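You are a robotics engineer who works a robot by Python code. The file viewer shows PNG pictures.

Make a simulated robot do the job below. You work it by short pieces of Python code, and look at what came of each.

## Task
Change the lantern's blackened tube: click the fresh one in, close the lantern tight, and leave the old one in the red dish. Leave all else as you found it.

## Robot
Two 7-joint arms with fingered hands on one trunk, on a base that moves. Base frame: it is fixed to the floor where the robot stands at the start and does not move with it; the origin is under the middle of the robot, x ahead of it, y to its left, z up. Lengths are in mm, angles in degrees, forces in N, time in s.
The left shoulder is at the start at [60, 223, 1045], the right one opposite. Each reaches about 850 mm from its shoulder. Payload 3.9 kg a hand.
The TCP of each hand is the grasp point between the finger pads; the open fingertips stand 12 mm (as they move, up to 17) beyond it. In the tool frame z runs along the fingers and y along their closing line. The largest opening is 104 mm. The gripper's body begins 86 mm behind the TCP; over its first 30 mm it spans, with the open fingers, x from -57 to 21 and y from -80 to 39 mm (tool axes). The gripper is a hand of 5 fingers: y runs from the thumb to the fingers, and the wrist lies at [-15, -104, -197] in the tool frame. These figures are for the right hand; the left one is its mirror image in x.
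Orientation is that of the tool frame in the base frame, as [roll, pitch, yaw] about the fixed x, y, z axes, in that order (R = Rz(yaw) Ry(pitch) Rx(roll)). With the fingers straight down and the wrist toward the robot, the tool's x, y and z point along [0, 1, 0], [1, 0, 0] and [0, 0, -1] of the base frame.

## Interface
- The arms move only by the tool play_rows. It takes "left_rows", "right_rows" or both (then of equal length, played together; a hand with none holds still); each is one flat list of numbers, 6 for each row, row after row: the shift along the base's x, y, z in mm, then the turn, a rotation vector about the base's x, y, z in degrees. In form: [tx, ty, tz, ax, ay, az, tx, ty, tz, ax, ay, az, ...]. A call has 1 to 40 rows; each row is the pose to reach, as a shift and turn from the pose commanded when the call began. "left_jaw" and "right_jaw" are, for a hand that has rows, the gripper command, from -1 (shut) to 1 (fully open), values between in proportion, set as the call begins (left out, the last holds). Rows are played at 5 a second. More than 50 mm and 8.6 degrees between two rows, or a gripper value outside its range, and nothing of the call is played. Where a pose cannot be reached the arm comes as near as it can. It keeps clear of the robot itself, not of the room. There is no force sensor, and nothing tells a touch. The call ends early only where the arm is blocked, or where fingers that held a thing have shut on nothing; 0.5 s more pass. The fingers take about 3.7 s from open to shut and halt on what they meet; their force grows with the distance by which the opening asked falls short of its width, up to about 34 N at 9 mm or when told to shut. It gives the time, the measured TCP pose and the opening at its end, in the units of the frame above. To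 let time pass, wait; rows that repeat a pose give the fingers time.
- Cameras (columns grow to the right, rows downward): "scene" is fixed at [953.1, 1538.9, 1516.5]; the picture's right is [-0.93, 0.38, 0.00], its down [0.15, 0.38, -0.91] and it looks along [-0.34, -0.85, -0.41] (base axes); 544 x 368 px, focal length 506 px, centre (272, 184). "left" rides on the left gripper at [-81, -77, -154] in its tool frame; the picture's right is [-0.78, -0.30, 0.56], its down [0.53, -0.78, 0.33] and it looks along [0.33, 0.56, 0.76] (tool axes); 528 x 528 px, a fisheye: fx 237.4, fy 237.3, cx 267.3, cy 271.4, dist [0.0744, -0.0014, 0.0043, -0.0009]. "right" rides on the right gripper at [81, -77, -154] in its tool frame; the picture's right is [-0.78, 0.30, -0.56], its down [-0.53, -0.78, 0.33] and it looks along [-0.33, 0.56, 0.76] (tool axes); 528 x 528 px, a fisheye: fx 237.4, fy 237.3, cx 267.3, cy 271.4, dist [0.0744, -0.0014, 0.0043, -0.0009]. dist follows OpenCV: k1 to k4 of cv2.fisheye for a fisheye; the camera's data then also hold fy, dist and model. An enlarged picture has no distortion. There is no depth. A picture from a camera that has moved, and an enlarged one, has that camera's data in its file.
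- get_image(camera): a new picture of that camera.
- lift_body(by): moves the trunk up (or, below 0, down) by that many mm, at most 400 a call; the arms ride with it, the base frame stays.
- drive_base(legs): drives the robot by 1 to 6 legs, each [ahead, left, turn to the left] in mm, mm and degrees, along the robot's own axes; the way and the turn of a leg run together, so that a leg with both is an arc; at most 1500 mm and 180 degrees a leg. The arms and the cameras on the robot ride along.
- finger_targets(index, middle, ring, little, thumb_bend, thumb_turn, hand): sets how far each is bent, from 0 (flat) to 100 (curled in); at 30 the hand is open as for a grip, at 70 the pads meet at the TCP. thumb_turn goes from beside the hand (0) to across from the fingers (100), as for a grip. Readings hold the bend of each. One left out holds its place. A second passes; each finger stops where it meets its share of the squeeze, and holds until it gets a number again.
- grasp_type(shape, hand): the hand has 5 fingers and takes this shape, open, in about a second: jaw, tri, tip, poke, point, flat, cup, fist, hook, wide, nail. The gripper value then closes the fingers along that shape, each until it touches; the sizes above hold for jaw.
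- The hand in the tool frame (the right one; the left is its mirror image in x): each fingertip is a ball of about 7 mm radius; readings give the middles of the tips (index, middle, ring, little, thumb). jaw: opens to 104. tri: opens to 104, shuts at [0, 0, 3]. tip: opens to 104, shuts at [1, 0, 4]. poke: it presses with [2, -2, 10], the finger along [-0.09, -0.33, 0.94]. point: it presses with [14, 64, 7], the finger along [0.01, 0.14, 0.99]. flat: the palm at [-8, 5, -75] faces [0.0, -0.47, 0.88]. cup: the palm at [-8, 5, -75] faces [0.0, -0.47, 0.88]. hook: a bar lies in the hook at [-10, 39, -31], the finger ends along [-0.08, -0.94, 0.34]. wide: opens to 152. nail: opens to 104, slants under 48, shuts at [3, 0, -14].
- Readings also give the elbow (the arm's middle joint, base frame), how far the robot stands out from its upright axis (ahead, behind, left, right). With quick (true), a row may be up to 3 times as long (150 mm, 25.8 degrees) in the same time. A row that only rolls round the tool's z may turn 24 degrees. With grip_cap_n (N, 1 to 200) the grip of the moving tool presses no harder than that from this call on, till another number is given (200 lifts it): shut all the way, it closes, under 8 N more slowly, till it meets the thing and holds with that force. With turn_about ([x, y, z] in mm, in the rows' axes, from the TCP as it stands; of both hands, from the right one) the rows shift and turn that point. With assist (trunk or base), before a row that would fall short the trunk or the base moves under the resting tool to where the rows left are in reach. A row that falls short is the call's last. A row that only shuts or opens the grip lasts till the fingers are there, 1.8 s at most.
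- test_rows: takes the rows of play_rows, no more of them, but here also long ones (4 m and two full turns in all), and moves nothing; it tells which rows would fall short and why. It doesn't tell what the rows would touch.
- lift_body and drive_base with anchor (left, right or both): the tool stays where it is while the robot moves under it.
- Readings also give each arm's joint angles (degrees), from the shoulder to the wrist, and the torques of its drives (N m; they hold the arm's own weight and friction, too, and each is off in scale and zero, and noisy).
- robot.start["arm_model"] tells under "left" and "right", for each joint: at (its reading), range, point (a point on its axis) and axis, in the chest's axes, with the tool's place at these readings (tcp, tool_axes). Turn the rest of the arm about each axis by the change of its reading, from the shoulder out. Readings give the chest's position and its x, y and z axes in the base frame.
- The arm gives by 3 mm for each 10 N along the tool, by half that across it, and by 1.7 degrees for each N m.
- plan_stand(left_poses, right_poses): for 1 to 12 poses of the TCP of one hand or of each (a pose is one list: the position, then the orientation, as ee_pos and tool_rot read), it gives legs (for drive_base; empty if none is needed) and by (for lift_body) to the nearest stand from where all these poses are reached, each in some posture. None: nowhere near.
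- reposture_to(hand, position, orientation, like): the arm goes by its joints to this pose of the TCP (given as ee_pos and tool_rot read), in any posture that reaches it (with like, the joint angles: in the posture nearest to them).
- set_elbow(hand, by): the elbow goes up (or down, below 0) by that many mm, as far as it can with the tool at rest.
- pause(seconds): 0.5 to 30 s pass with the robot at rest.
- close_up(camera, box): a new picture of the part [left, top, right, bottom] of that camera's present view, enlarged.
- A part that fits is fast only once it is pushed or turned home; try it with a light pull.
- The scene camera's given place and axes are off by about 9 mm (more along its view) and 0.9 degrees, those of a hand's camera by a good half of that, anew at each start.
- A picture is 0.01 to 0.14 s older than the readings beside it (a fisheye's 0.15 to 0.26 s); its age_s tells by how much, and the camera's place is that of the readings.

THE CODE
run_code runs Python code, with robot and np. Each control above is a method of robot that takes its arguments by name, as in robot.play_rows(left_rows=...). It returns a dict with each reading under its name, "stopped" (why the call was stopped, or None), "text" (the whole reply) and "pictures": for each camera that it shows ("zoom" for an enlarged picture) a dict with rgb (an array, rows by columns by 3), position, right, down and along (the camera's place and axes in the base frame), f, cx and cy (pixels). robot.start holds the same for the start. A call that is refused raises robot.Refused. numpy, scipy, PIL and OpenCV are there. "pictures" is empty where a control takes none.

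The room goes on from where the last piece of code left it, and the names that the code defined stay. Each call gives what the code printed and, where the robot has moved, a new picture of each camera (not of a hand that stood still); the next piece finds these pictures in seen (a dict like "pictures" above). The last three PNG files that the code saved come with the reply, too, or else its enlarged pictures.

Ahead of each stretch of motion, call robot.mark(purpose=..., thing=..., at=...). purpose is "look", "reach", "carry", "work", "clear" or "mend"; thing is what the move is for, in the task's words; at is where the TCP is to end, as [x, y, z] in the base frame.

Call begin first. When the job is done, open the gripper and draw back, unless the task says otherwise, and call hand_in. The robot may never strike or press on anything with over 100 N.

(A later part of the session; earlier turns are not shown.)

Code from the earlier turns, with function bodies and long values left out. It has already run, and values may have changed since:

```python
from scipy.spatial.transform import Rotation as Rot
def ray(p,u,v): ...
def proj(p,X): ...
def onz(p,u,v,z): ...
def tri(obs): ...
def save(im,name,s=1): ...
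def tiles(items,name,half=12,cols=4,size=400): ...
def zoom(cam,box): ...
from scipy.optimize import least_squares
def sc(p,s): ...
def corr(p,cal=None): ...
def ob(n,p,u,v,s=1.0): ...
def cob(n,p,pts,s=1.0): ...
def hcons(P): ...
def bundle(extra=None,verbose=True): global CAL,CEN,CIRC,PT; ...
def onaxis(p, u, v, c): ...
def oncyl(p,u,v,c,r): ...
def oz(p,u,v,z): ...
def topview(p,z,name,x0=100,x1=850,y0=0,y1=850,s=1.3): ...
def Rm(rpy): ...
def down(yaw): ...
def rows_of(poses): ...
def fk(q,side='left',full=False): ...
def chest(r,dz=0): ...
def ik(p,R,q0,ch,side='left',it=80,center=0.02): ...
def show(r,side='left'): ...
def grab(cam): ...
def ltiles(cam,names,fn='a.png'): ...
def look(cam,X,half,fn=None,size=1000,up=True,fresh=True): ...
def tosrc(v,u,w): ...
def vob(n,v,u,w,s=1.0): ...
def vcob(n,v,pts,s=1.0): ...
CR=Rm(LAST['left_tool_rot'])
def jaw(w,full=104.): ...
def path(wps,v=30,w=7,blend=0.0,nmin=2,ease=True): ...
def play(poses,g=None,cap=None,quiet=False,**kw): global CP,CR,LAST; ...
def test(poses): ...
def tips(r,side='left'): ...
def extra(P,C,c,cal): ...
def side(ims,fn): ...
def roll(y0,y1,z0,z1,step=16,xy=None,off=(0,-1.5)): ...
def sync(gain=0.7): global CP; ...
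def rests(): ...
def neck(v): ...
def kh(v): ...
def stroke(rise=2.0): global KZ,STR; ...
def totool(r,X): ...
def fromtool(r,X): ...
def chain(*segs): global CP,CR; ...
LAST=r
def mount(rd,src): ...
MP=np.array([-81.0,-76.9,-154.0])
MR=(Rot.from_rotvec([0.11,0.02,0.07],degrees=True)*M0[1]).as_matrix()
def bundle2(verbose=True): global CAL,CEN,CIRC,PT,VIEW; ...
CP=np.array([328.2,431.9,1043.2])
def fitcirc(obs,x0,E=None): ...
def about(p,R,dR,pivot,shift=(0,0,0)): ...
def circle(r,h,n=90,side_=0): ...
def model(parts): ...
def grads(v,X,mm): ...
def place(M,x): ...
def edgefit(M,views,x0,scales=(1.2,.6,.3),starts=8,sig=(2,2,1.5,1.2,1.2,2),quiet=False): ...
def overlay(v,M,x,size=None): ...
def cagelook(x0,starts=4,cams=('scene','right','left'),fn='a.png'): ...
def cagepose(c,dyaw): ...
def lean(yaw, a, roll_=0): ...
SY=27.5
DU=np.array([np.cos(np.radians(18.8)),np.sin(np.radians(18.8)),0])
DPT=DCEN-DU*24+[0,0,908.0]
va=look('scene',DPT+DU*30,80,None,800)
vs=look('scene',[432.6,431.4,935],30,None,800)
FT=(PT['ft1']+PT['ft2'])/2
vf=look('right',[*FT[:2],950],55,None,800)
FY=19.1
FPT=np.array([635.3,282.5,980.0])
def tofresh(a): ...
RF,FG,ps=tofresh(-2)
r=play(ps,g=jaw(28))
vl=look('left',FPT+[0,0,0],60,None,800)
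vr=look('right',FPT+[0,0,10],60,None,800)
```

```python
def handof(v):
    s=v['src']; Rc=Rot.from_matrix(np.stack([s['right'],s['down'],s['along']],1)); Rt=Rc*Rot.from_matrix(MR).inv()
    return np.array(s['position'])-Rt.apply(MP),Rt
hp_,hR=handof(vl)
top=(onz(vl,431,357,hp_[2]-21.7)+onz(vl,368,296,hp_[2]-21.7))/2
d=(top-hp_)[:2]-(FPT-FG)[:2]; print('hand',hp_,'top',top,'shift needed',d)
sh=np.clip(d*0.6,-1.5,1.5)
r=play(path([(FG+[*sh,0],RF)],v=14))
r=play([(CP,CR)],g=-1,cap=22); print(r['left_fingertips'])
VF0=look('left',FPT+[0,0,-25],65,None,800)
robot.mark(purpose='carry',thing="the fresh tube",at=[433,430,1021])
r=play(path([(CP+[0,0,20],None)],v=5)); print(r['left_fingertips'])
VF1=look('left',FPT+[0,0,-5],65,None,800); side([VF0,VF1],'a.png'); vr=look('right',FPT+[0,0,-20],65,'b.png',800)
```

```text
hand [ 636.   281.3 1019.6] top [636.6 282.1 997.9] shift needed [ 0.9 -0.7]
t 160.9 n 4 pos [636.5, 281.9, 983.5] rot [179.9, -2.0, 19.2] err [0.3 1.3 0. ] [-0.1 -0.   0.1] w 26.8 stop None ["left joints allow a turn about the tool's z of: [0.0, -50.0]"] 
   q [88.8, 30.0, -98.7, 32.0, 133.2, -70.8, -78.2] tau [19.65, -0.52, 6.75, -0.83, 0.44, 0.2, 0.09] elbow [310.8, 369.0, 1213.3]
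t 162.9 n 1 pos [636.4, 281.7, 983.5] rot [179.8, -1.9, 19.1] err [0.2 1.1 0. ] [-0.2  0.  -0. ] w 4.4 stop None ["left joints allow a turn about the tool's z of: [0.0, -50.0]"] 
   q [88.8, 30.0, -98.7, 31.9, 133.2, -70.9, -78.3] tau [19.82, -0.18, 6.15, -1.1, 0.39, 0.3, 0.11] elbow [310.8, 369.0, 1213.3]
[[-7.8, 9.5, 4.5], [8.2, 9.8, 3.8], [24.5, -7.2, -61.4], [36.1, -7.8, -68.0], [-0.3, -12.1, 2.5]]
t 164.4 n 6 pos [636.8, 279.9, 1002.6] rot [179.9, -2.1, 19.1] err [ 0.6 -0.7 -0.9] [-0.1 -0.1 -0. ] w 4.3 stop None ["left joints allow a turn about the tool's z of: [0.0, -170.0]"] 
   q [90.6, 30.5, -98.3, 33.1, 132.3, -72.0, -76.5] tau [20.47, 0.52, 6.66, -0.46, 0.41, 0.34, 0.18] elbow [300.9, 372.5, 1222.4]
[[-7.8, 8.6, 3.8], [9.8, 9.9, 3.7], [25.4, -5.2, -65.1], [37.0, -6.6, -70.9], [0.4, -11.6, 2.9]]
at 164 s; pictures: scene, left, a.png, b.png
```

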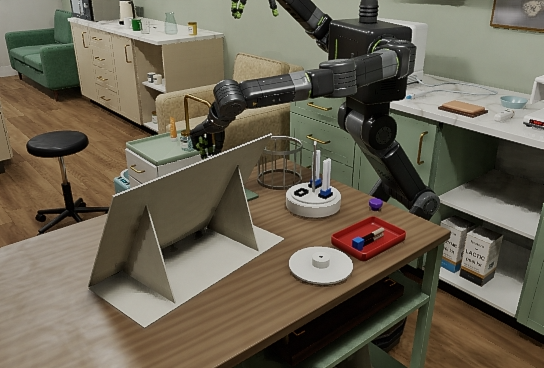

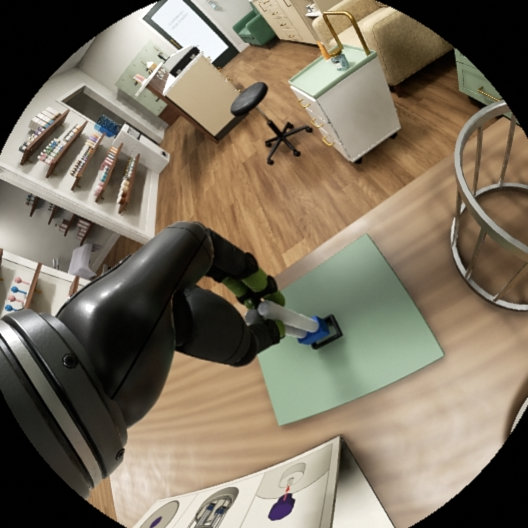

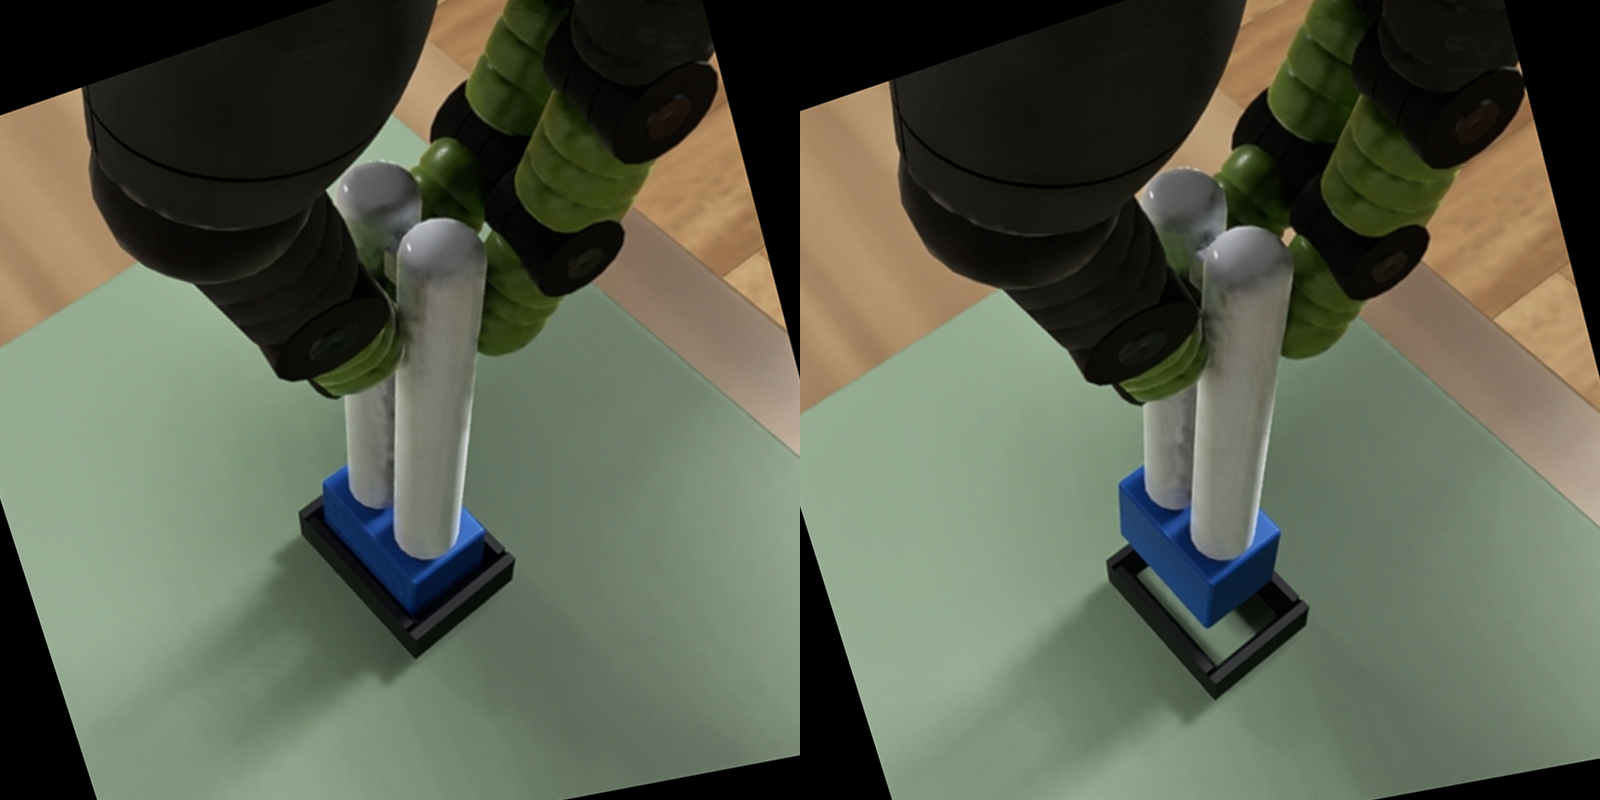

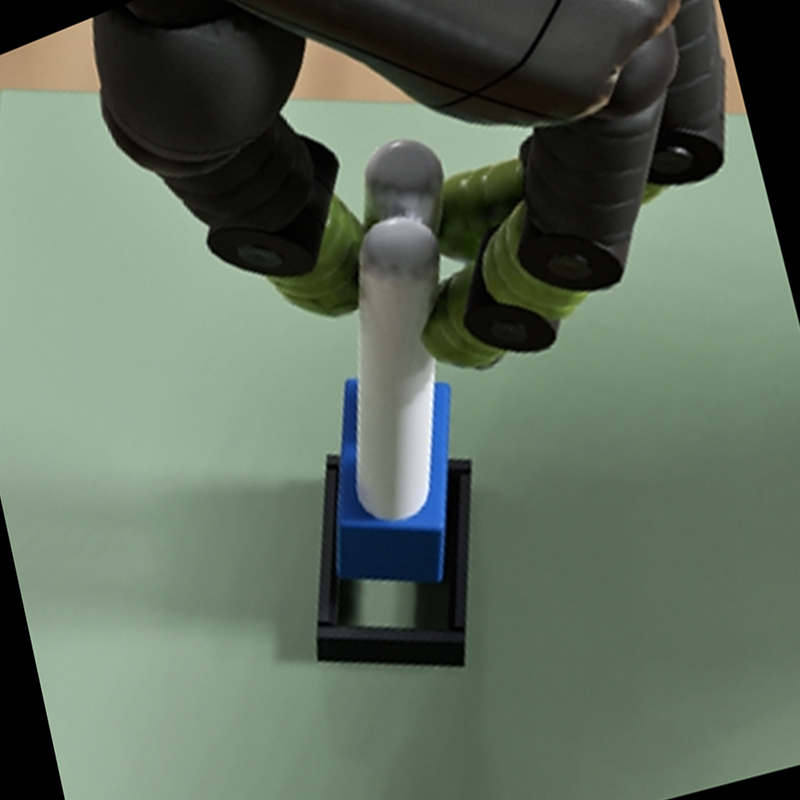

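```python
SC=np.array([432.5,431.4,930.3])
TB=RF.inv().apply(np.array([635.3,282.5,894.0])-np.array([636.3,281.2,983.5]))   # tube bottom in the tool frame
RI=lean(SY,-2); IG=SC-RI.apply(TB); print(TB,IG)
ps=path([(CP+[-8,4,45],None),([490,410,1062],RI),([*IG[:2],1056],RI),(IG+[0,0,15],RI)],v=26,blend=.5)
test(ps)
r=play(ps); print(r['left_fingertips'])
def socklook(dz=15,fn='a.png'):
    c=SC+[0,0,dz]; vs=[look(cm,c,32,None,660) for cm in ('scene','right','left')]; side(vs,fn); return vs
vs=socklook(20)
va=look('scene',SC+[-10,0,85],100,None,900); vb=look('left',SC+[-15,0,100],70,None,900); side([va,vb],'b.png')
```

```text
[-3.6 -1.6 89.4] [ 433.7  430.3 1019.8]
every row is in reach
t 167.7 n 14 pos [433.2, 430.3, 1034.2] rot [179.9, -2.1, 27.4] err [-0.5  0.  -0.6] [-0.  -0.1 -0.1] w 4.3 stop None ["left joints allow a turn about the tool's z of: [120.0, -210.0]"] 
   q [101.6, 80.1, -101.7, 87.6, 123.0, -67.7, -62.5] tau [10.23, -4.16, 10.63, -0.27, 0.43, 0.45, 0.15] elbow [87.2, 542.2, 1235.5]
[[-7.9, 7.0, 4.0], [10.4, 5.9, 2.5], [25.4, -5.2, -65.1], [37.0, -6.6, -70.9], [-6.6, -10.3, 2.7]]
at 168 s; pictures: scene, left, a.png, b.png
```

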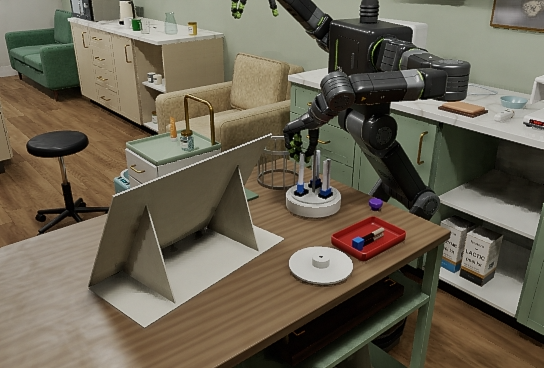

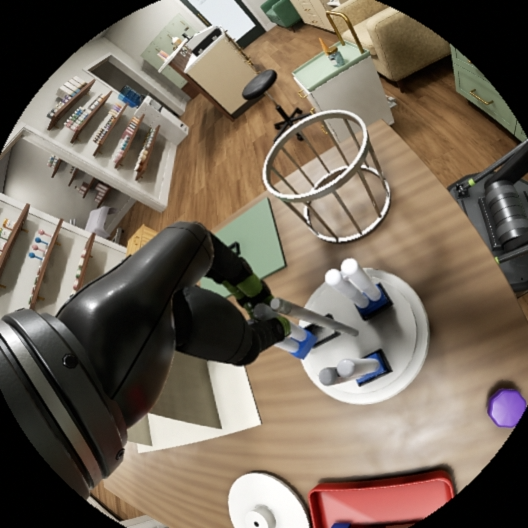

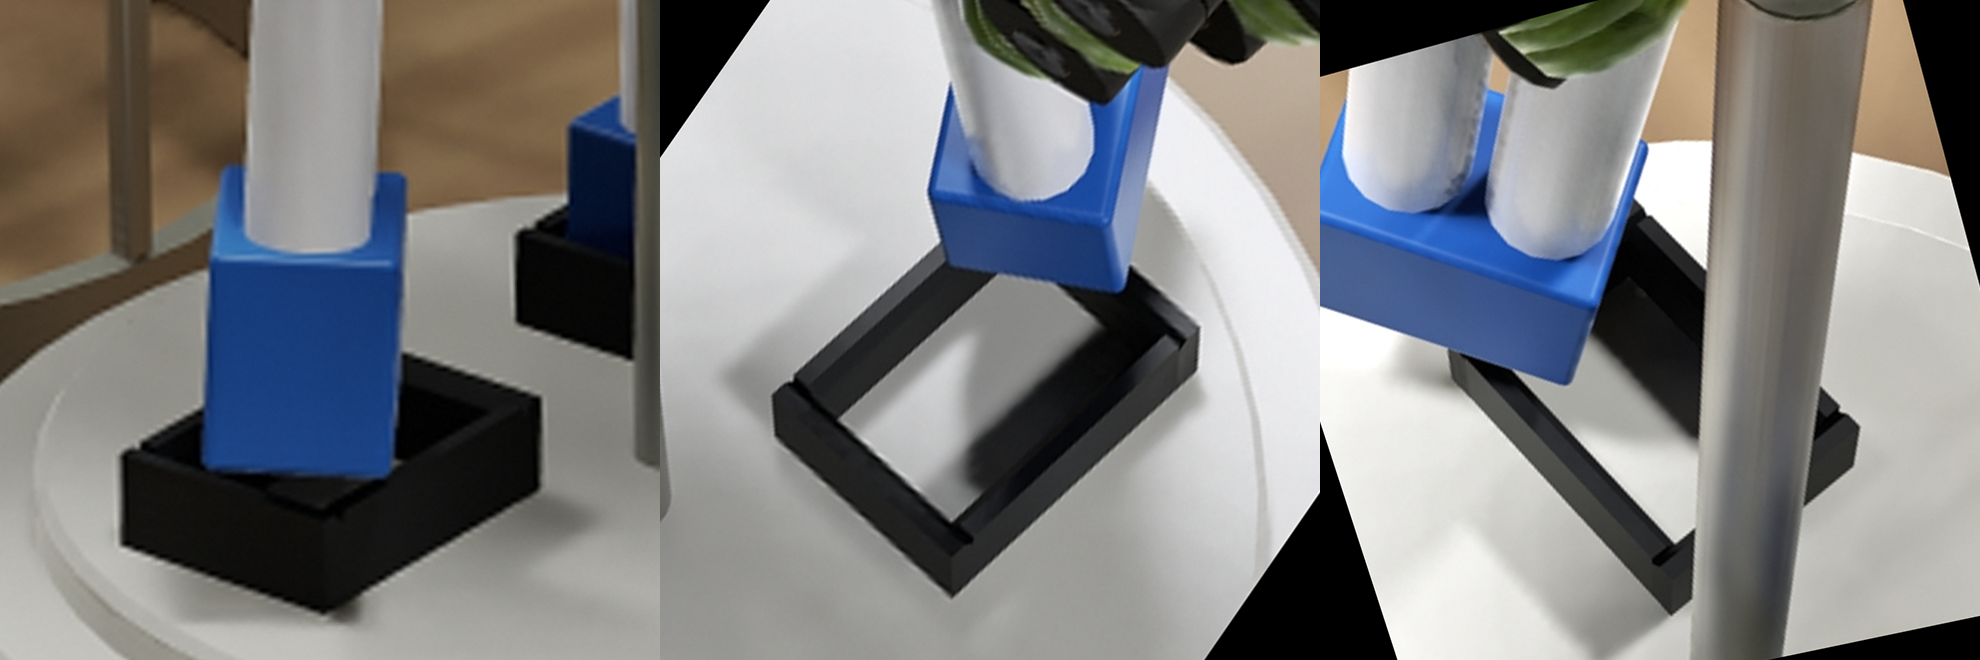

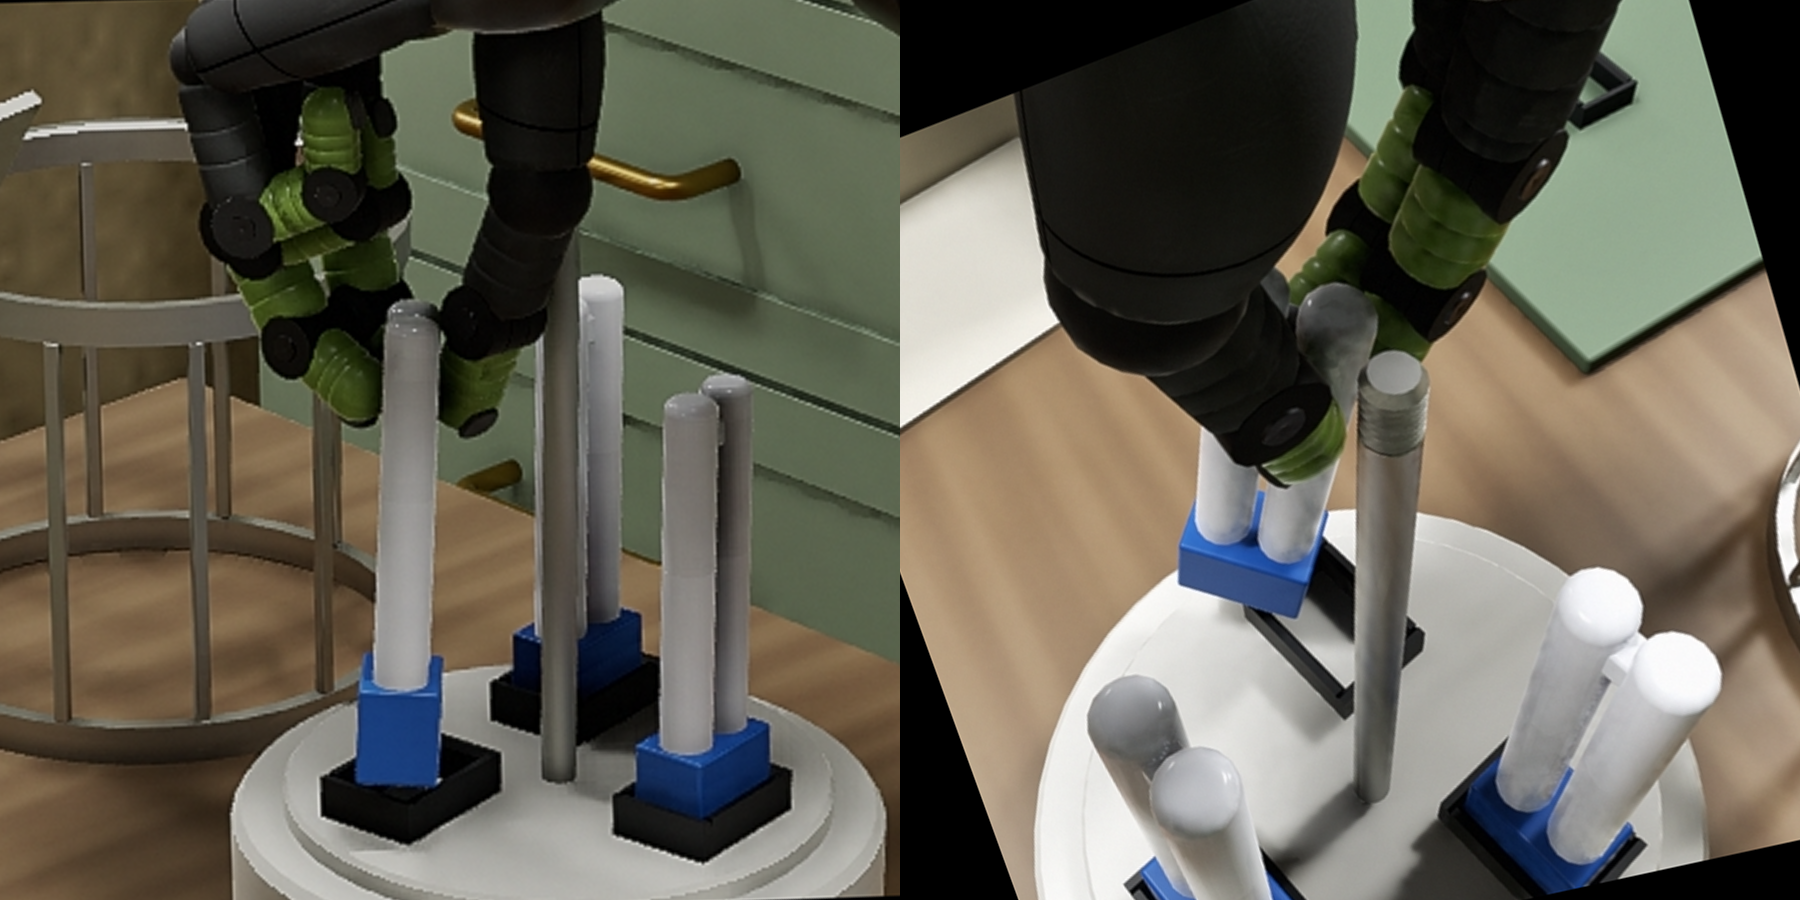

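```python
SY=27.3; RS=Rot.from_euler('z',SY,degrees=True)
def align(v,pairs):
    d=np.array([np.array(uv)-proj(v,X) for X,uv in pairs]); t=dict(v); t['cx']+=d[:,0].mean(); t['cy']+=d[:,1].mean()
    print('  shift px',d.mean(0),'spread',d.std(0)); return t
def sk(a,b,z=0): return SC+RS.apply([17.5*a,12.5*b,z])
def bk(a,b,top): return [13.8*a,8.8*b,21.8 if top else 0.2]
def fitpose(obs,x0):
    L=[(np.array(X,float),ray(v,*uv)) for v,X,uv in obs]
    def f(x):
        R=Rot.from_rotvec([x[3],x[4],0],degrees=True)*Rot.from_euler('z',x[5],degrees=True)
        return np.concatenate([np.cross(R.apply(X)+x[:3]-o,d) for X,(o,d) in L])
    s=least_squares(f,x0,loss='soft_l1',f_scale=.4); print('pose',np.round(s.x,2).tolist(),'res',np.linalg.norm(s.fun.reshape(-1,3),axis=1)); return s.x
a0=align(vs[0],[(sk(1,-1),(121,544)),(sk(1,1),(326,615)),(sk(-1,1),(541,485))])
a1=align(vs[1],[(sk(-1,1),(114,435)),(sk(-1,-1),(293,597)),(sk(1,-1),(538,371))])
a2=align(vs[2],[(sk(1,1),(131,378)),(sk(-1,1),(352,615)),(sk(-1,-1),(535,464))])
xt=fitpose([(a0,bk(1,-1,1),(210,258)),(a0,bk(1,1,1),(403,265)),(a0,bk(1,-1,0),(201,469)),(a0,bk(1,1,0),(394,479)),(a0,bk(-1,-1,1),(223,167)),(a0,bk(-1,1,1),(407,174)),
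 (a1,bk(-1,1,1),(269,190)),(a1,bk(-1,-1,1),(450,222)),(a1,bk(-1,1,0),(284,265)),(a1,bk(-1,-1,0),(464,294)),
 (a2,bk(-1,1,1),(274,307)),(a2,bk(-1,1,0),(255,386)),(a2,bk(-1,-1,1),(329,145)),(vb,bk(1,1,1),(279,545)),(vb,[-6.8,0,104],(437,316)),(va,[6.8,0,104],(413,326)),(va,[-6.8,0,104],(413,308))],[*SC[:2],945,0,0,64])
```

```text
shift px [ 2.3 -0.2] spread [0.8 1.8]
  shift px [ -3.2 -14.6] spread [0.5 1.6]
  shift px [1.5 5.9] spread [0.4 1. ]
pose [444.24, 447.88, 948.48, 6.4, -5.86, 63.47] res [0.4 0.8 0.3 0.9 0.8 1.  0.8 0.4 0.5 0.8 0.6 0.5 0.7 1.1 2.1 1.1 0.3]
at 168 s; pictures: none, as the robot has not moved
```

```python
BD=[13.5,8.5,21.8]
def fitpose(obs,x0,free=False):
    global BD
    L=[(X,ray(v,*uv)) for v,X,uv in obs]
    def pt(X,bd): return np.array([bd[0]*X[0],bd[1]*X[1],bd[2] if X[2] else .2]) if isinstance(X,tuple) else np.array(X,float)
    def f(x):
        R=Rot.from_rotvec([x[3],x[4],0],degrees=True)*Rot.from_euler('z',x[5],degrees=True); bd=x[6:] if free else BD
        return np.concatenate([np.cross(R.apply(pt(X,bd))+x[:3]-o,d) for X,(o,d) in L])
    s=least_squares(f,list(x0)+(list(BD) if free else []),loss='soft_l1',f_scale=.4)
    if free: BD=list(s.x[6:])
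    print('pose',np.round(s.x,2).tolist(),'res',np.linalg.norm(s.fun.reshape(-1,3),axis=1)); return s.x[:6]
xt=fitpose([(a0,(1,-1,1),(210,258)),(a0,(1,1,1),(403,265)),(a0,(1,-1,0),(201,469)),(a0,(1,1,0),(394,479)),(a0,(-1,-1,1),(223,167)),(a0,(-1,1,1),(407,174)),
 (a1,(-1,1,1),(269,190)),(a1,(-1,-1,1),(450,222)),(a1,(-1,1,0),(284,265)),(a1,(-1,-1,0),(464,294)),
 (a2,(-1,1,1),(274,307)),(a2,(-1,1,0),(255,386)),(a2,(-1,-1,1),(329,145)),(vb,[-6.8,0,104],(437,316)),(va,[6.8,0,104],(413,326)),(va,[-6.8,0,104],(413,308))],xt,free=True)
def poseR(x): return Rot.from_rotvec([x[3],x[4],0],degrees=True)*Rot.from_euler('z',x[5],degrees=True)
def bring(x,P,R):
    """hand pose that takes the held thing from pose x to (P,R)"""
    D=R*poseR(x).inv(); return np.array(P)+D.apply(CP-x[:3]),D*CR
g=bring(xt,SC+[0,0,14.5],RS); print(g[0],g[1].as_euler('xyz',degrees=True),'wrist',g[0]+g[1].apply([15,-104,-197]),'rod top in tool',g[1].inv().apply(PT['rod']-g[0]))
ps=path([g],v=8,w=6); t=robot.test_rows(left_rows=rows_of(ps+[(g[0]-[0,0,20],g[1])]))['text']; print(t.split('\n')[0])
if t.startswith('every'):
    r=play(ps); print(r['left_fingertips'])
    vs=socklook(20)
    va=look('scene',SC+[-10,0,85],100,None,900); vb=look('left',SC+[-15,0,100],70,None,900); side([va,vb],'b.png')
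```

```text
pose [443.85, 447.28, 947.96, 6.09, -5.68, 63.67, 13.05, 8.91, 22.19] res [0.7 0.7 0.3 0.6 0.8 0.9 0.8 0.5 0.7 0.7 0.5 0.8 0.8 1.9 0.7 0.3]
[ 426.8  426.1 1033.5] [177.2   5.8  -9. ] wrist [ 478.5  532.8 1222.7] rod top in tool [-36.    0.5 -42.3]
every row is in reach
t 170.0 n 8 pos [424.9, 424.3, 1032.6] rot [177.1, 5.9, -8.9] err [-1.9 -1.8 -0.9] [-0.1  0.1  0.1] w 5.8 stop None ["left joints allow a turn about the tool's z of: [70.0, -260.0]"] 
   q [96.3, 63.9, -100.5, 63.9, 133.1, -97.5, -95.9] tau [13.92, -1.39, 9.29, 0.03, 0.56, -0.27, 0.19] elbow [171.7, 508.4, 1242.6]
[[-7.8, 1.8, 1.9], [9.7, 10.4, 3.8], [25.4, -5.2, -65.1], [37.0, -6.6, -70.9], [1.9, -8.6, 2.3]]
at 170 s; pictures: scene, left, a.png, b.png
```

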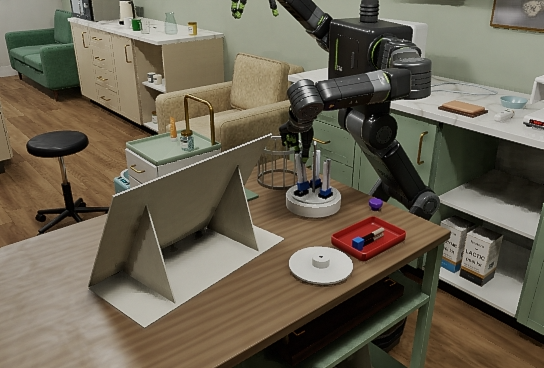

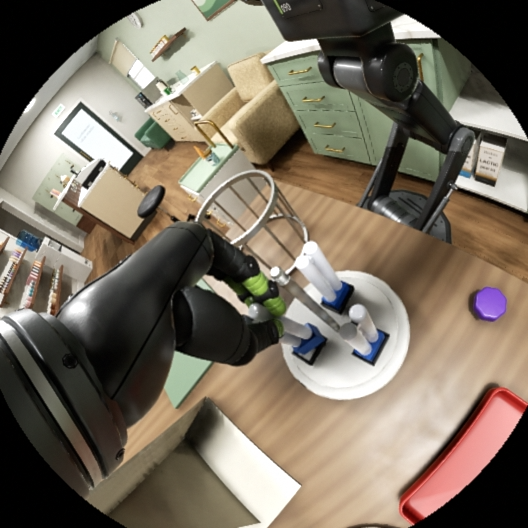

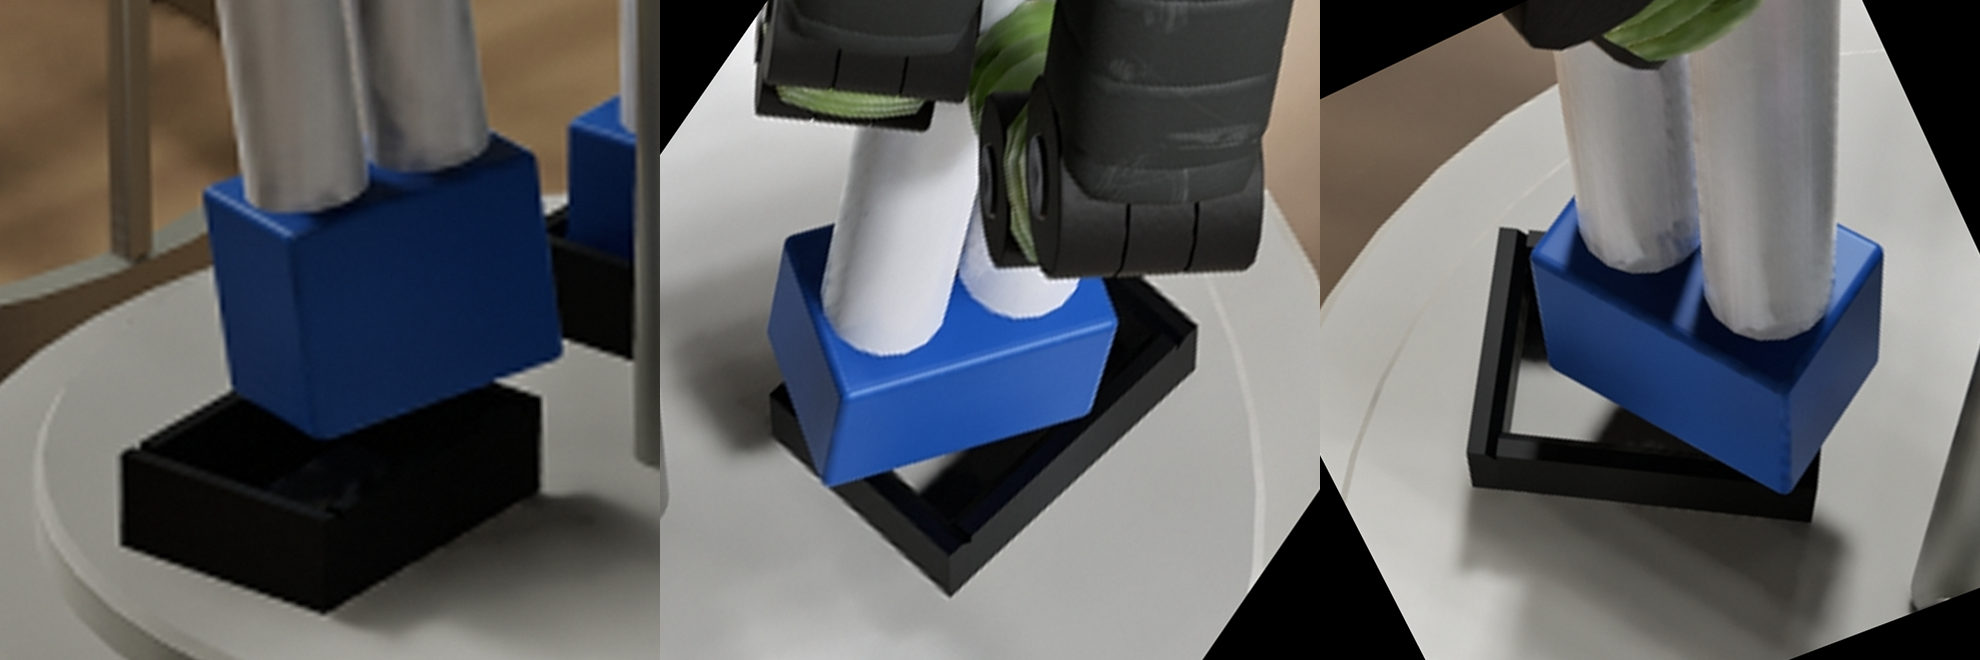

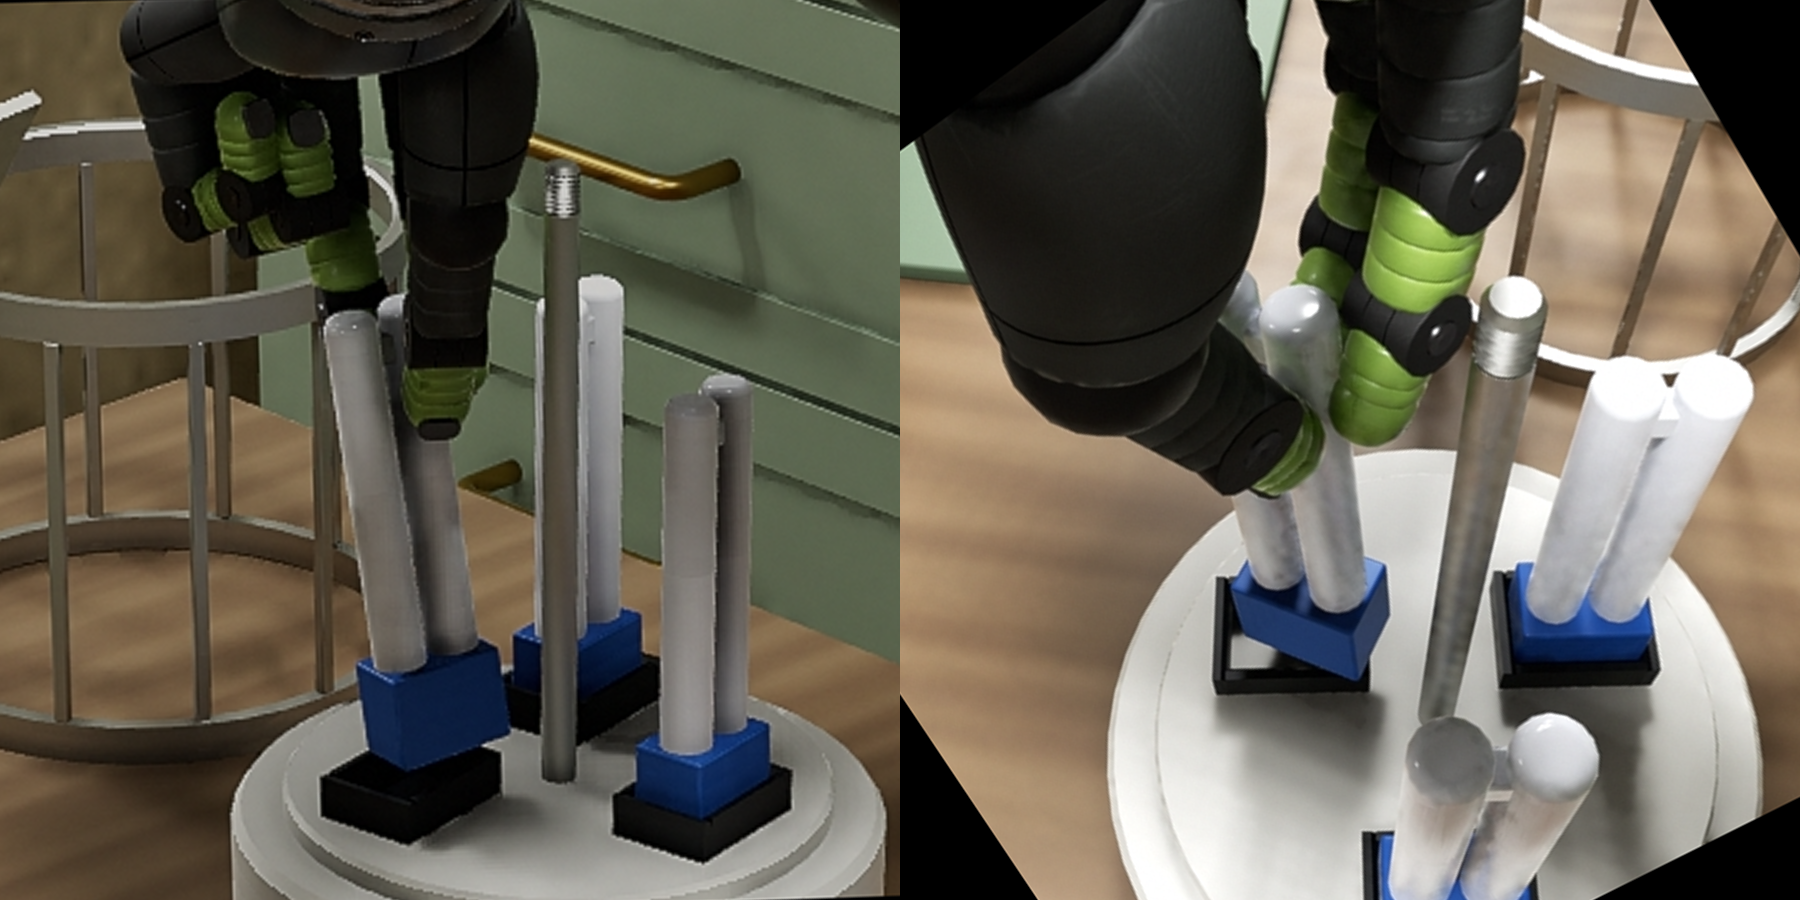

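```python
a0=align(vs[0],[(sk(1,-1),(121,544)),(sk(1,1),(326,615)),(sk(-1,1),(541,485))])
a1=align(vs[1],[(sk(-1,1),(112,435)),(sk(-1,-1),(291,597)),(sk(1,-1),(536,369))])
a2=align(vs[2],[(sk(1,1),(153,487)),(sk(-1,1),(491,522))])
xt=fitpose([(a0,(1,-1,1),(204,190)),(a0,(1,1,1),(292,238)),(a0,(1,-1,0),(232,392)),(a0,(1,1,0),(320,441)),(a0,(-1,1,1),(534,153)),(a0,(-1,1,0),(562,358)),
 (a1,(-1,1,1),(125,238)),(a1,(-1,-1,1),(182,393)),(a1,(-1,1,0),(108,332)),(a1,(-1,-1,0),(165,487)),(a1,(1,-1,1),(456,320)),(a1,(1,-1,0),(432,414)),
 (a2,(-1,1,1),(466,390)),(a2,(-1,1,0),(466,495)),(a2,(-1,-1,1),(563,247)),(a2,(1,1,1),(212,257)),(a2,(1,1,0),(230,367)),(vb,[-6.8,0,104],(400,320)),(va,[6.8,0,104],(351,320))],[425,432,948,0,7,5],free=True)
g=bring(xt,SC+[0,0,15.5],RS); print(g[0],g[1].as_euler('xyz',degrees=True),'wrist',g[0]+g[1].apply([15,-104,-197]),'rod top in tool',g[1].inv().apply(PT['rod']-g[0]-(np.array(LAST['left_ee_pos'])-CP)))
```

```text
shift px [ 2.3 -0.2] spread [0.8 1.8]
  shift px [ -5.3 -15.3] spread [0.4 0.8]
  shift px [  5.2 -14.6] spread [1.3 0.7]
pose [425.96, 430.56, 943.87, 3.68, 5.71, 2.4, 13.52, 8.61, 21.93] res [1.  1.1 0.9 1.2 0.7 1.  0.1 0.5 0.4 0.2 0.4 1.1 0.4 0.5 0.1 0.5 0.7 0.3
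 0.7]
[ 424.6  429.1 1035.2] [174.5  -0.4  15.8] wrist [ 404.5  550.8 1221.4] rod top in tool [-24.1  -7.9 -46.1]
at 170 s; pictures: none, as the robot has not moved
```

```python
robot.mark(purpose='mend',thing="the fresh tube",at=list(g[0]))
r=play(path([g],v=8,w=6),cap=9); print(r['left_fingertips'])
vs=socklook(20)
va=look('scene',SC+[-10,0,85],100,None,900); vb=look('left',SC+[-15,0,100],70,None,900); side([va,vb],'b.png')
```

```text
t 171.7 n 6 pos [423.7, 428.3, 1034.4] rot [174.3, -0.6, 15.8] err [-0.9 -0.8 -0.8] [-0.1 -0.3 -0. ] w 4.8 stop None ["left joints allow a turn about the tool's z of: [110.0, -230.0]"] 
   q [99.1, 77.9, -101.4, 80.2, 133.8, -75.5, -79.1] tau [10.34, -2.48, 10.62, 0.07, 0.52, 0.38, 0.13] elbow [100.4, 536.6, 1237.1]
[[-8.4, 2.7, 3.5], [9.3, 11.4, 2.9], [25.4, -5.2, -65.1], [37.0, -6.6, -70.9], [0.3, -10.0, 3.2]]
at 172 s; pictures: scene, left, a.png, b.png
```

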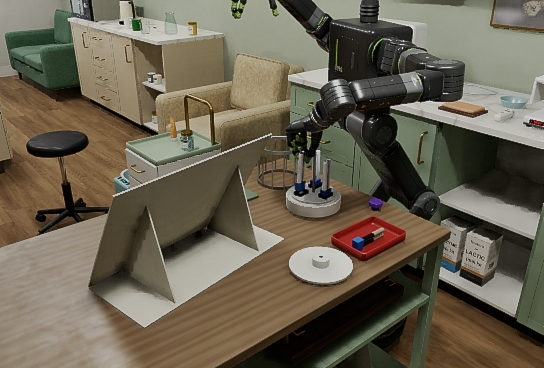

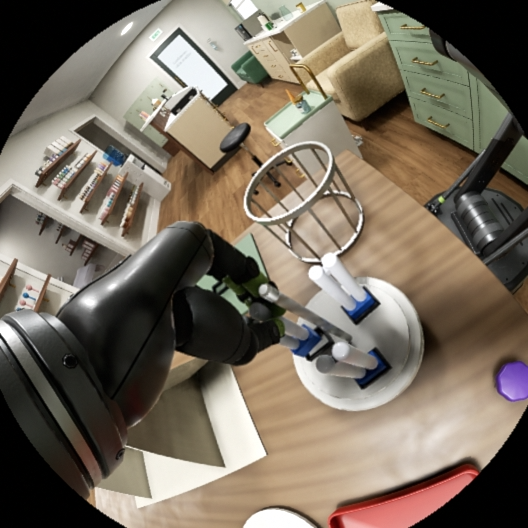

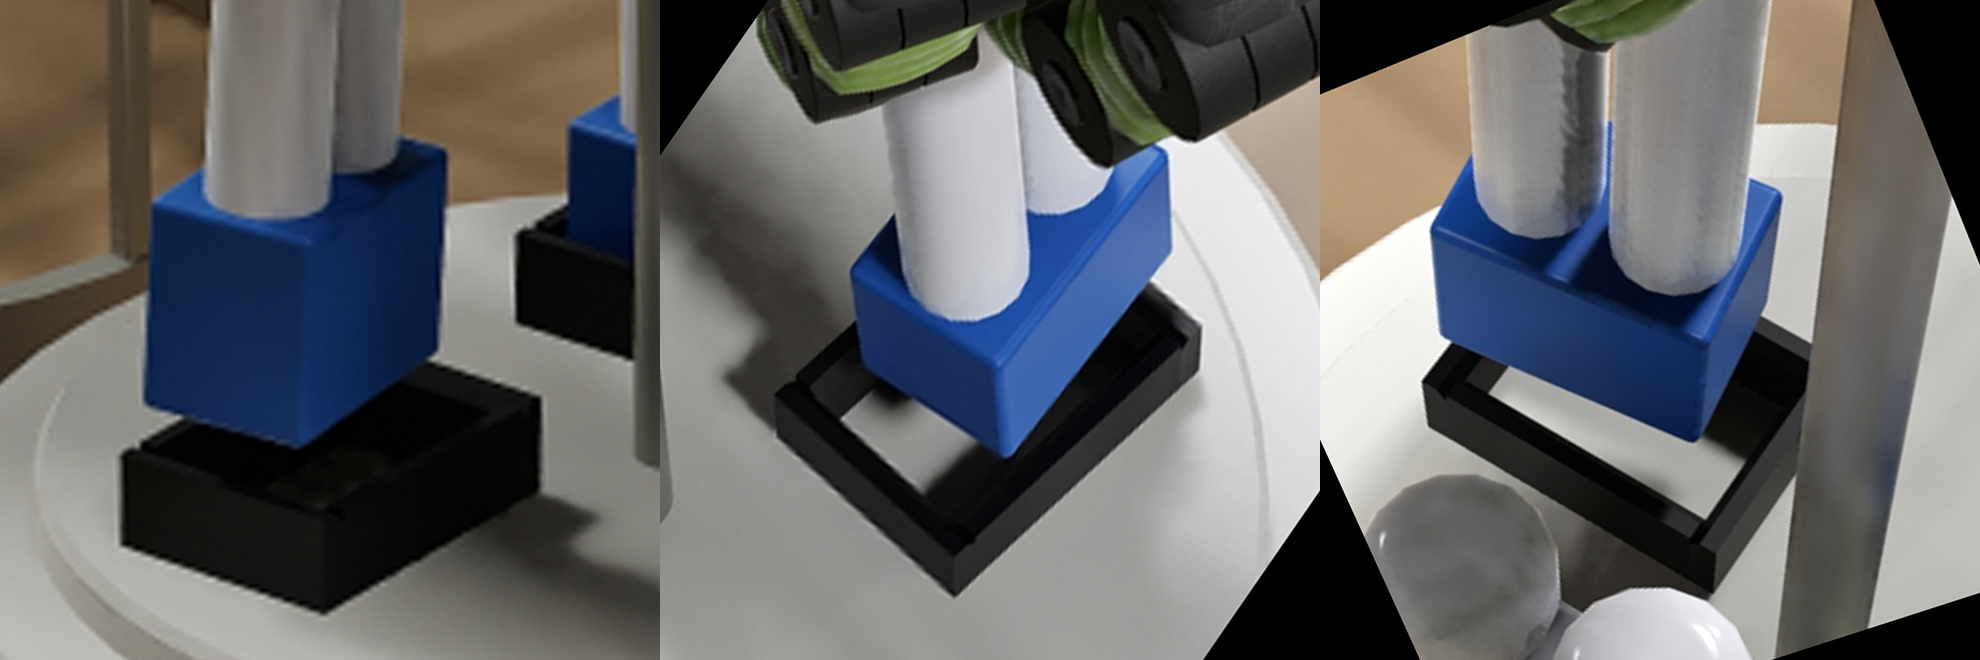

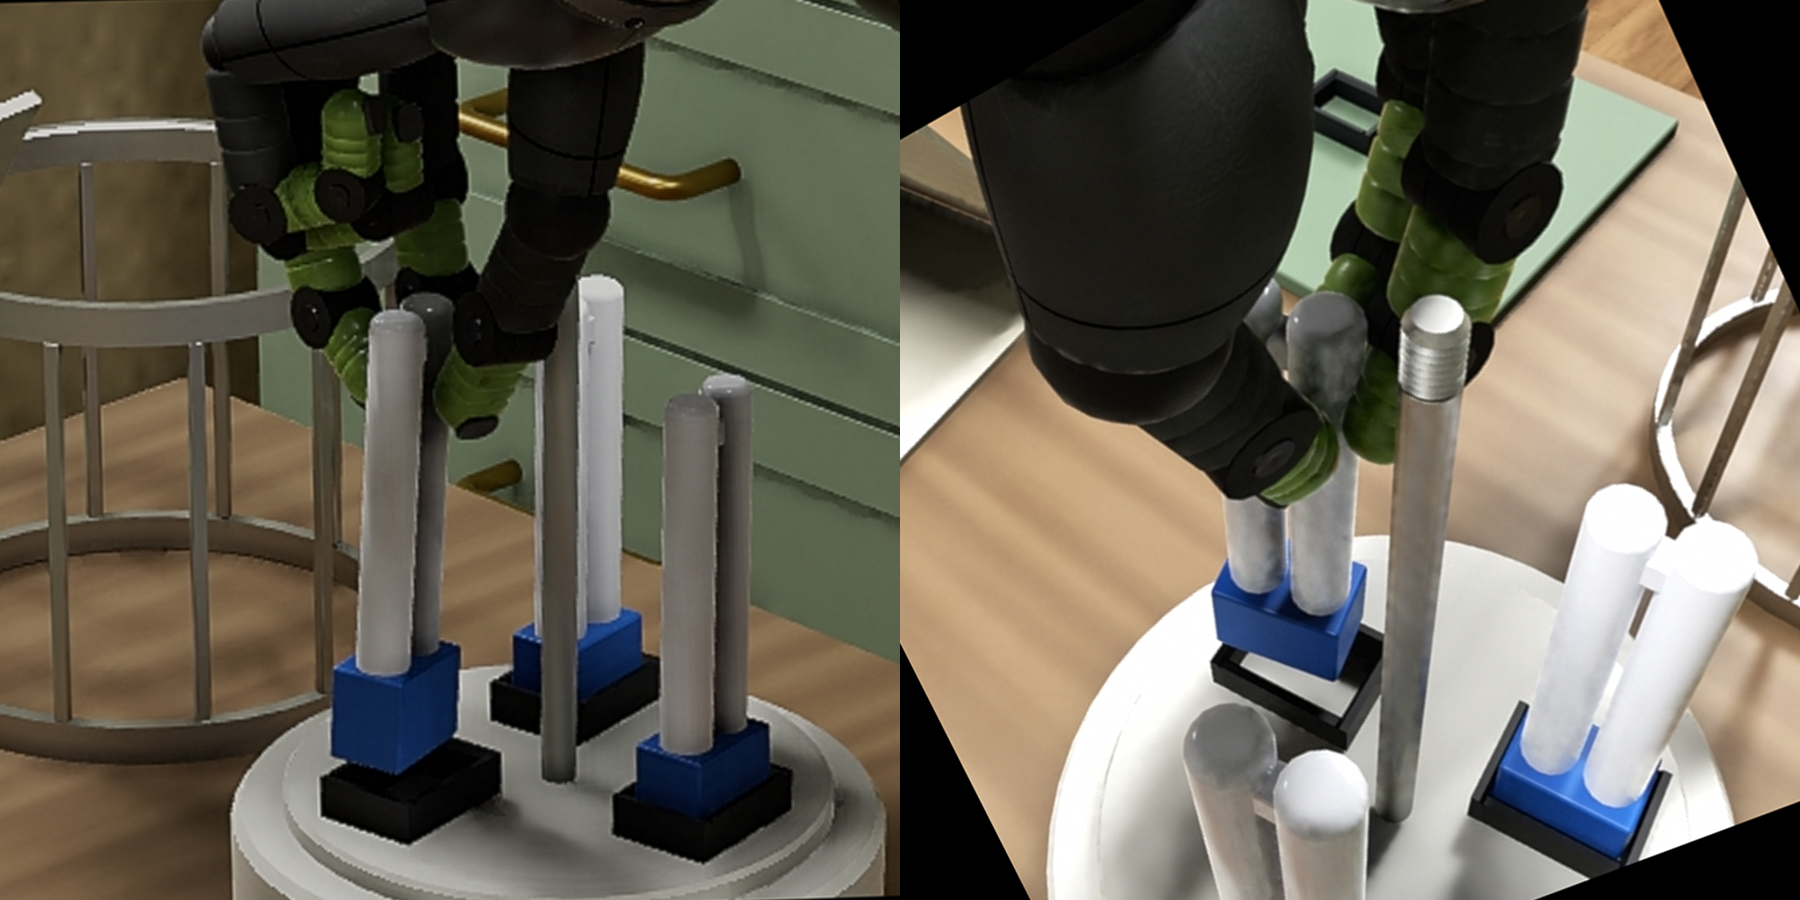

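```python
SCN=[(sk(1,-1),(121,544)),(sk(1,1),(326,615)),(sk(-1,1),(541,485))]
a0=align(vs[0],SCN)
a1=align(vs[1],[(sk(-1,1),(116,435)),(sk(-1,-1),(295,597)),(sk(1,-1),(540,369))])
a2=align(vs[2],[(sk(1,1),(107,427)),(sk(1,1,10),(102,382)),(sk(-1,1,10),(396,551))])
xt=fitpose([(a0,(1,-1,1),(152,202)),(a0,(1,1,1),(311,241)),(a0,(1,-1,0),(143,404)),(a0,(1,1,0),(302,448)),(a0,(-1,1,1),(448,148)),(a0,(-1,1,0),(439,352)),
 (a1,(-1,1,1),(191,270)),(a1,(-1,-1,1),(341,365)),(a1,(-1,1,0),(201,366)),(a1,(-1,-1,0),(348,460)),(a1,(1,-1,1),(508,153)),(a1,(1,-1,0),(511,251)),
 (a2,(-1,1,1),(386,341)),(a2,(-1,1,0),(380,444)),(a2,(-1,-1,1),(463,194)),(a2,(1,1,1),(111,232)),(a2,(1,1,0),(120,335)),(vb,[-6.8,0,104],(427,325)),(va,[6.8,0,104],(396,320)),(va,[-6.8,0,104],(426,303))],[435,432,946,0,-2,35])
g=bring(xt,SC+[0,0,11.8],RS); print(g[0],g[1].as_euler('xyz',degrees=True))
robot.mark(purpose='carry',thing="the fresh tube",at=list(g[0]-[0,0,11.8]))
r=play(path([g],v=3,w=4)); print(r['left_fingertips'])
vs=socklook(20)
va=look('scene',SC+[-10,0,85],100,None,900); vb=look('left',SC+[-15,0,100],70,None,900); side([va,vb],'b.png')
```

```text
shift px [ 2.3 -0.2] spread [0.8 1.8]
  shift px [ -1.3 -15.3] spread [0.5 0.7]
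  shift px [-14.7  -7. ] spread [1.  2.4]
pose [436.39, 432.54, 946.19, -0.2, -2.18, 34.79] res [0.9 0.5 1.  0.6 0.8 0.8 0.5 0.2 0.8 0.2 0.7 0.7 0.4 0.7 0.3 0.6 0.4 0.8
 0.5 0.4]
[ 423.7  428.8 1031.5] [175.3   1.7   8.3]
t 172.5 n 2 pos [422.7, 427.3, 1030.4] rot [174.9, 1.6, 8.5] err [-1.  -1.5 -1.1] [-0.3 -0.1  0.2] w 4.9 stop None ["left joints allow a turn about the tool's z of: [100.0, -240.0]"] 
   q [97.9, 74.0, -101.2, 75.1, 135.0, -82.3, -84.3] tau [11.68, -2.36, 10.01, -0.06, 0.54, 0.02, 0.17] elbow [121.7, 534.0, 1237.8]
[[-8.4, 2.7, 3.5], [9.3, 11.4, 2.9], [25.4, -5.2, -65.1], [37.0, -6.6, -70.9], [0.3, -10.0, 3.2]]
at 173 s; pictures: scene, left, a.png, b.png
```

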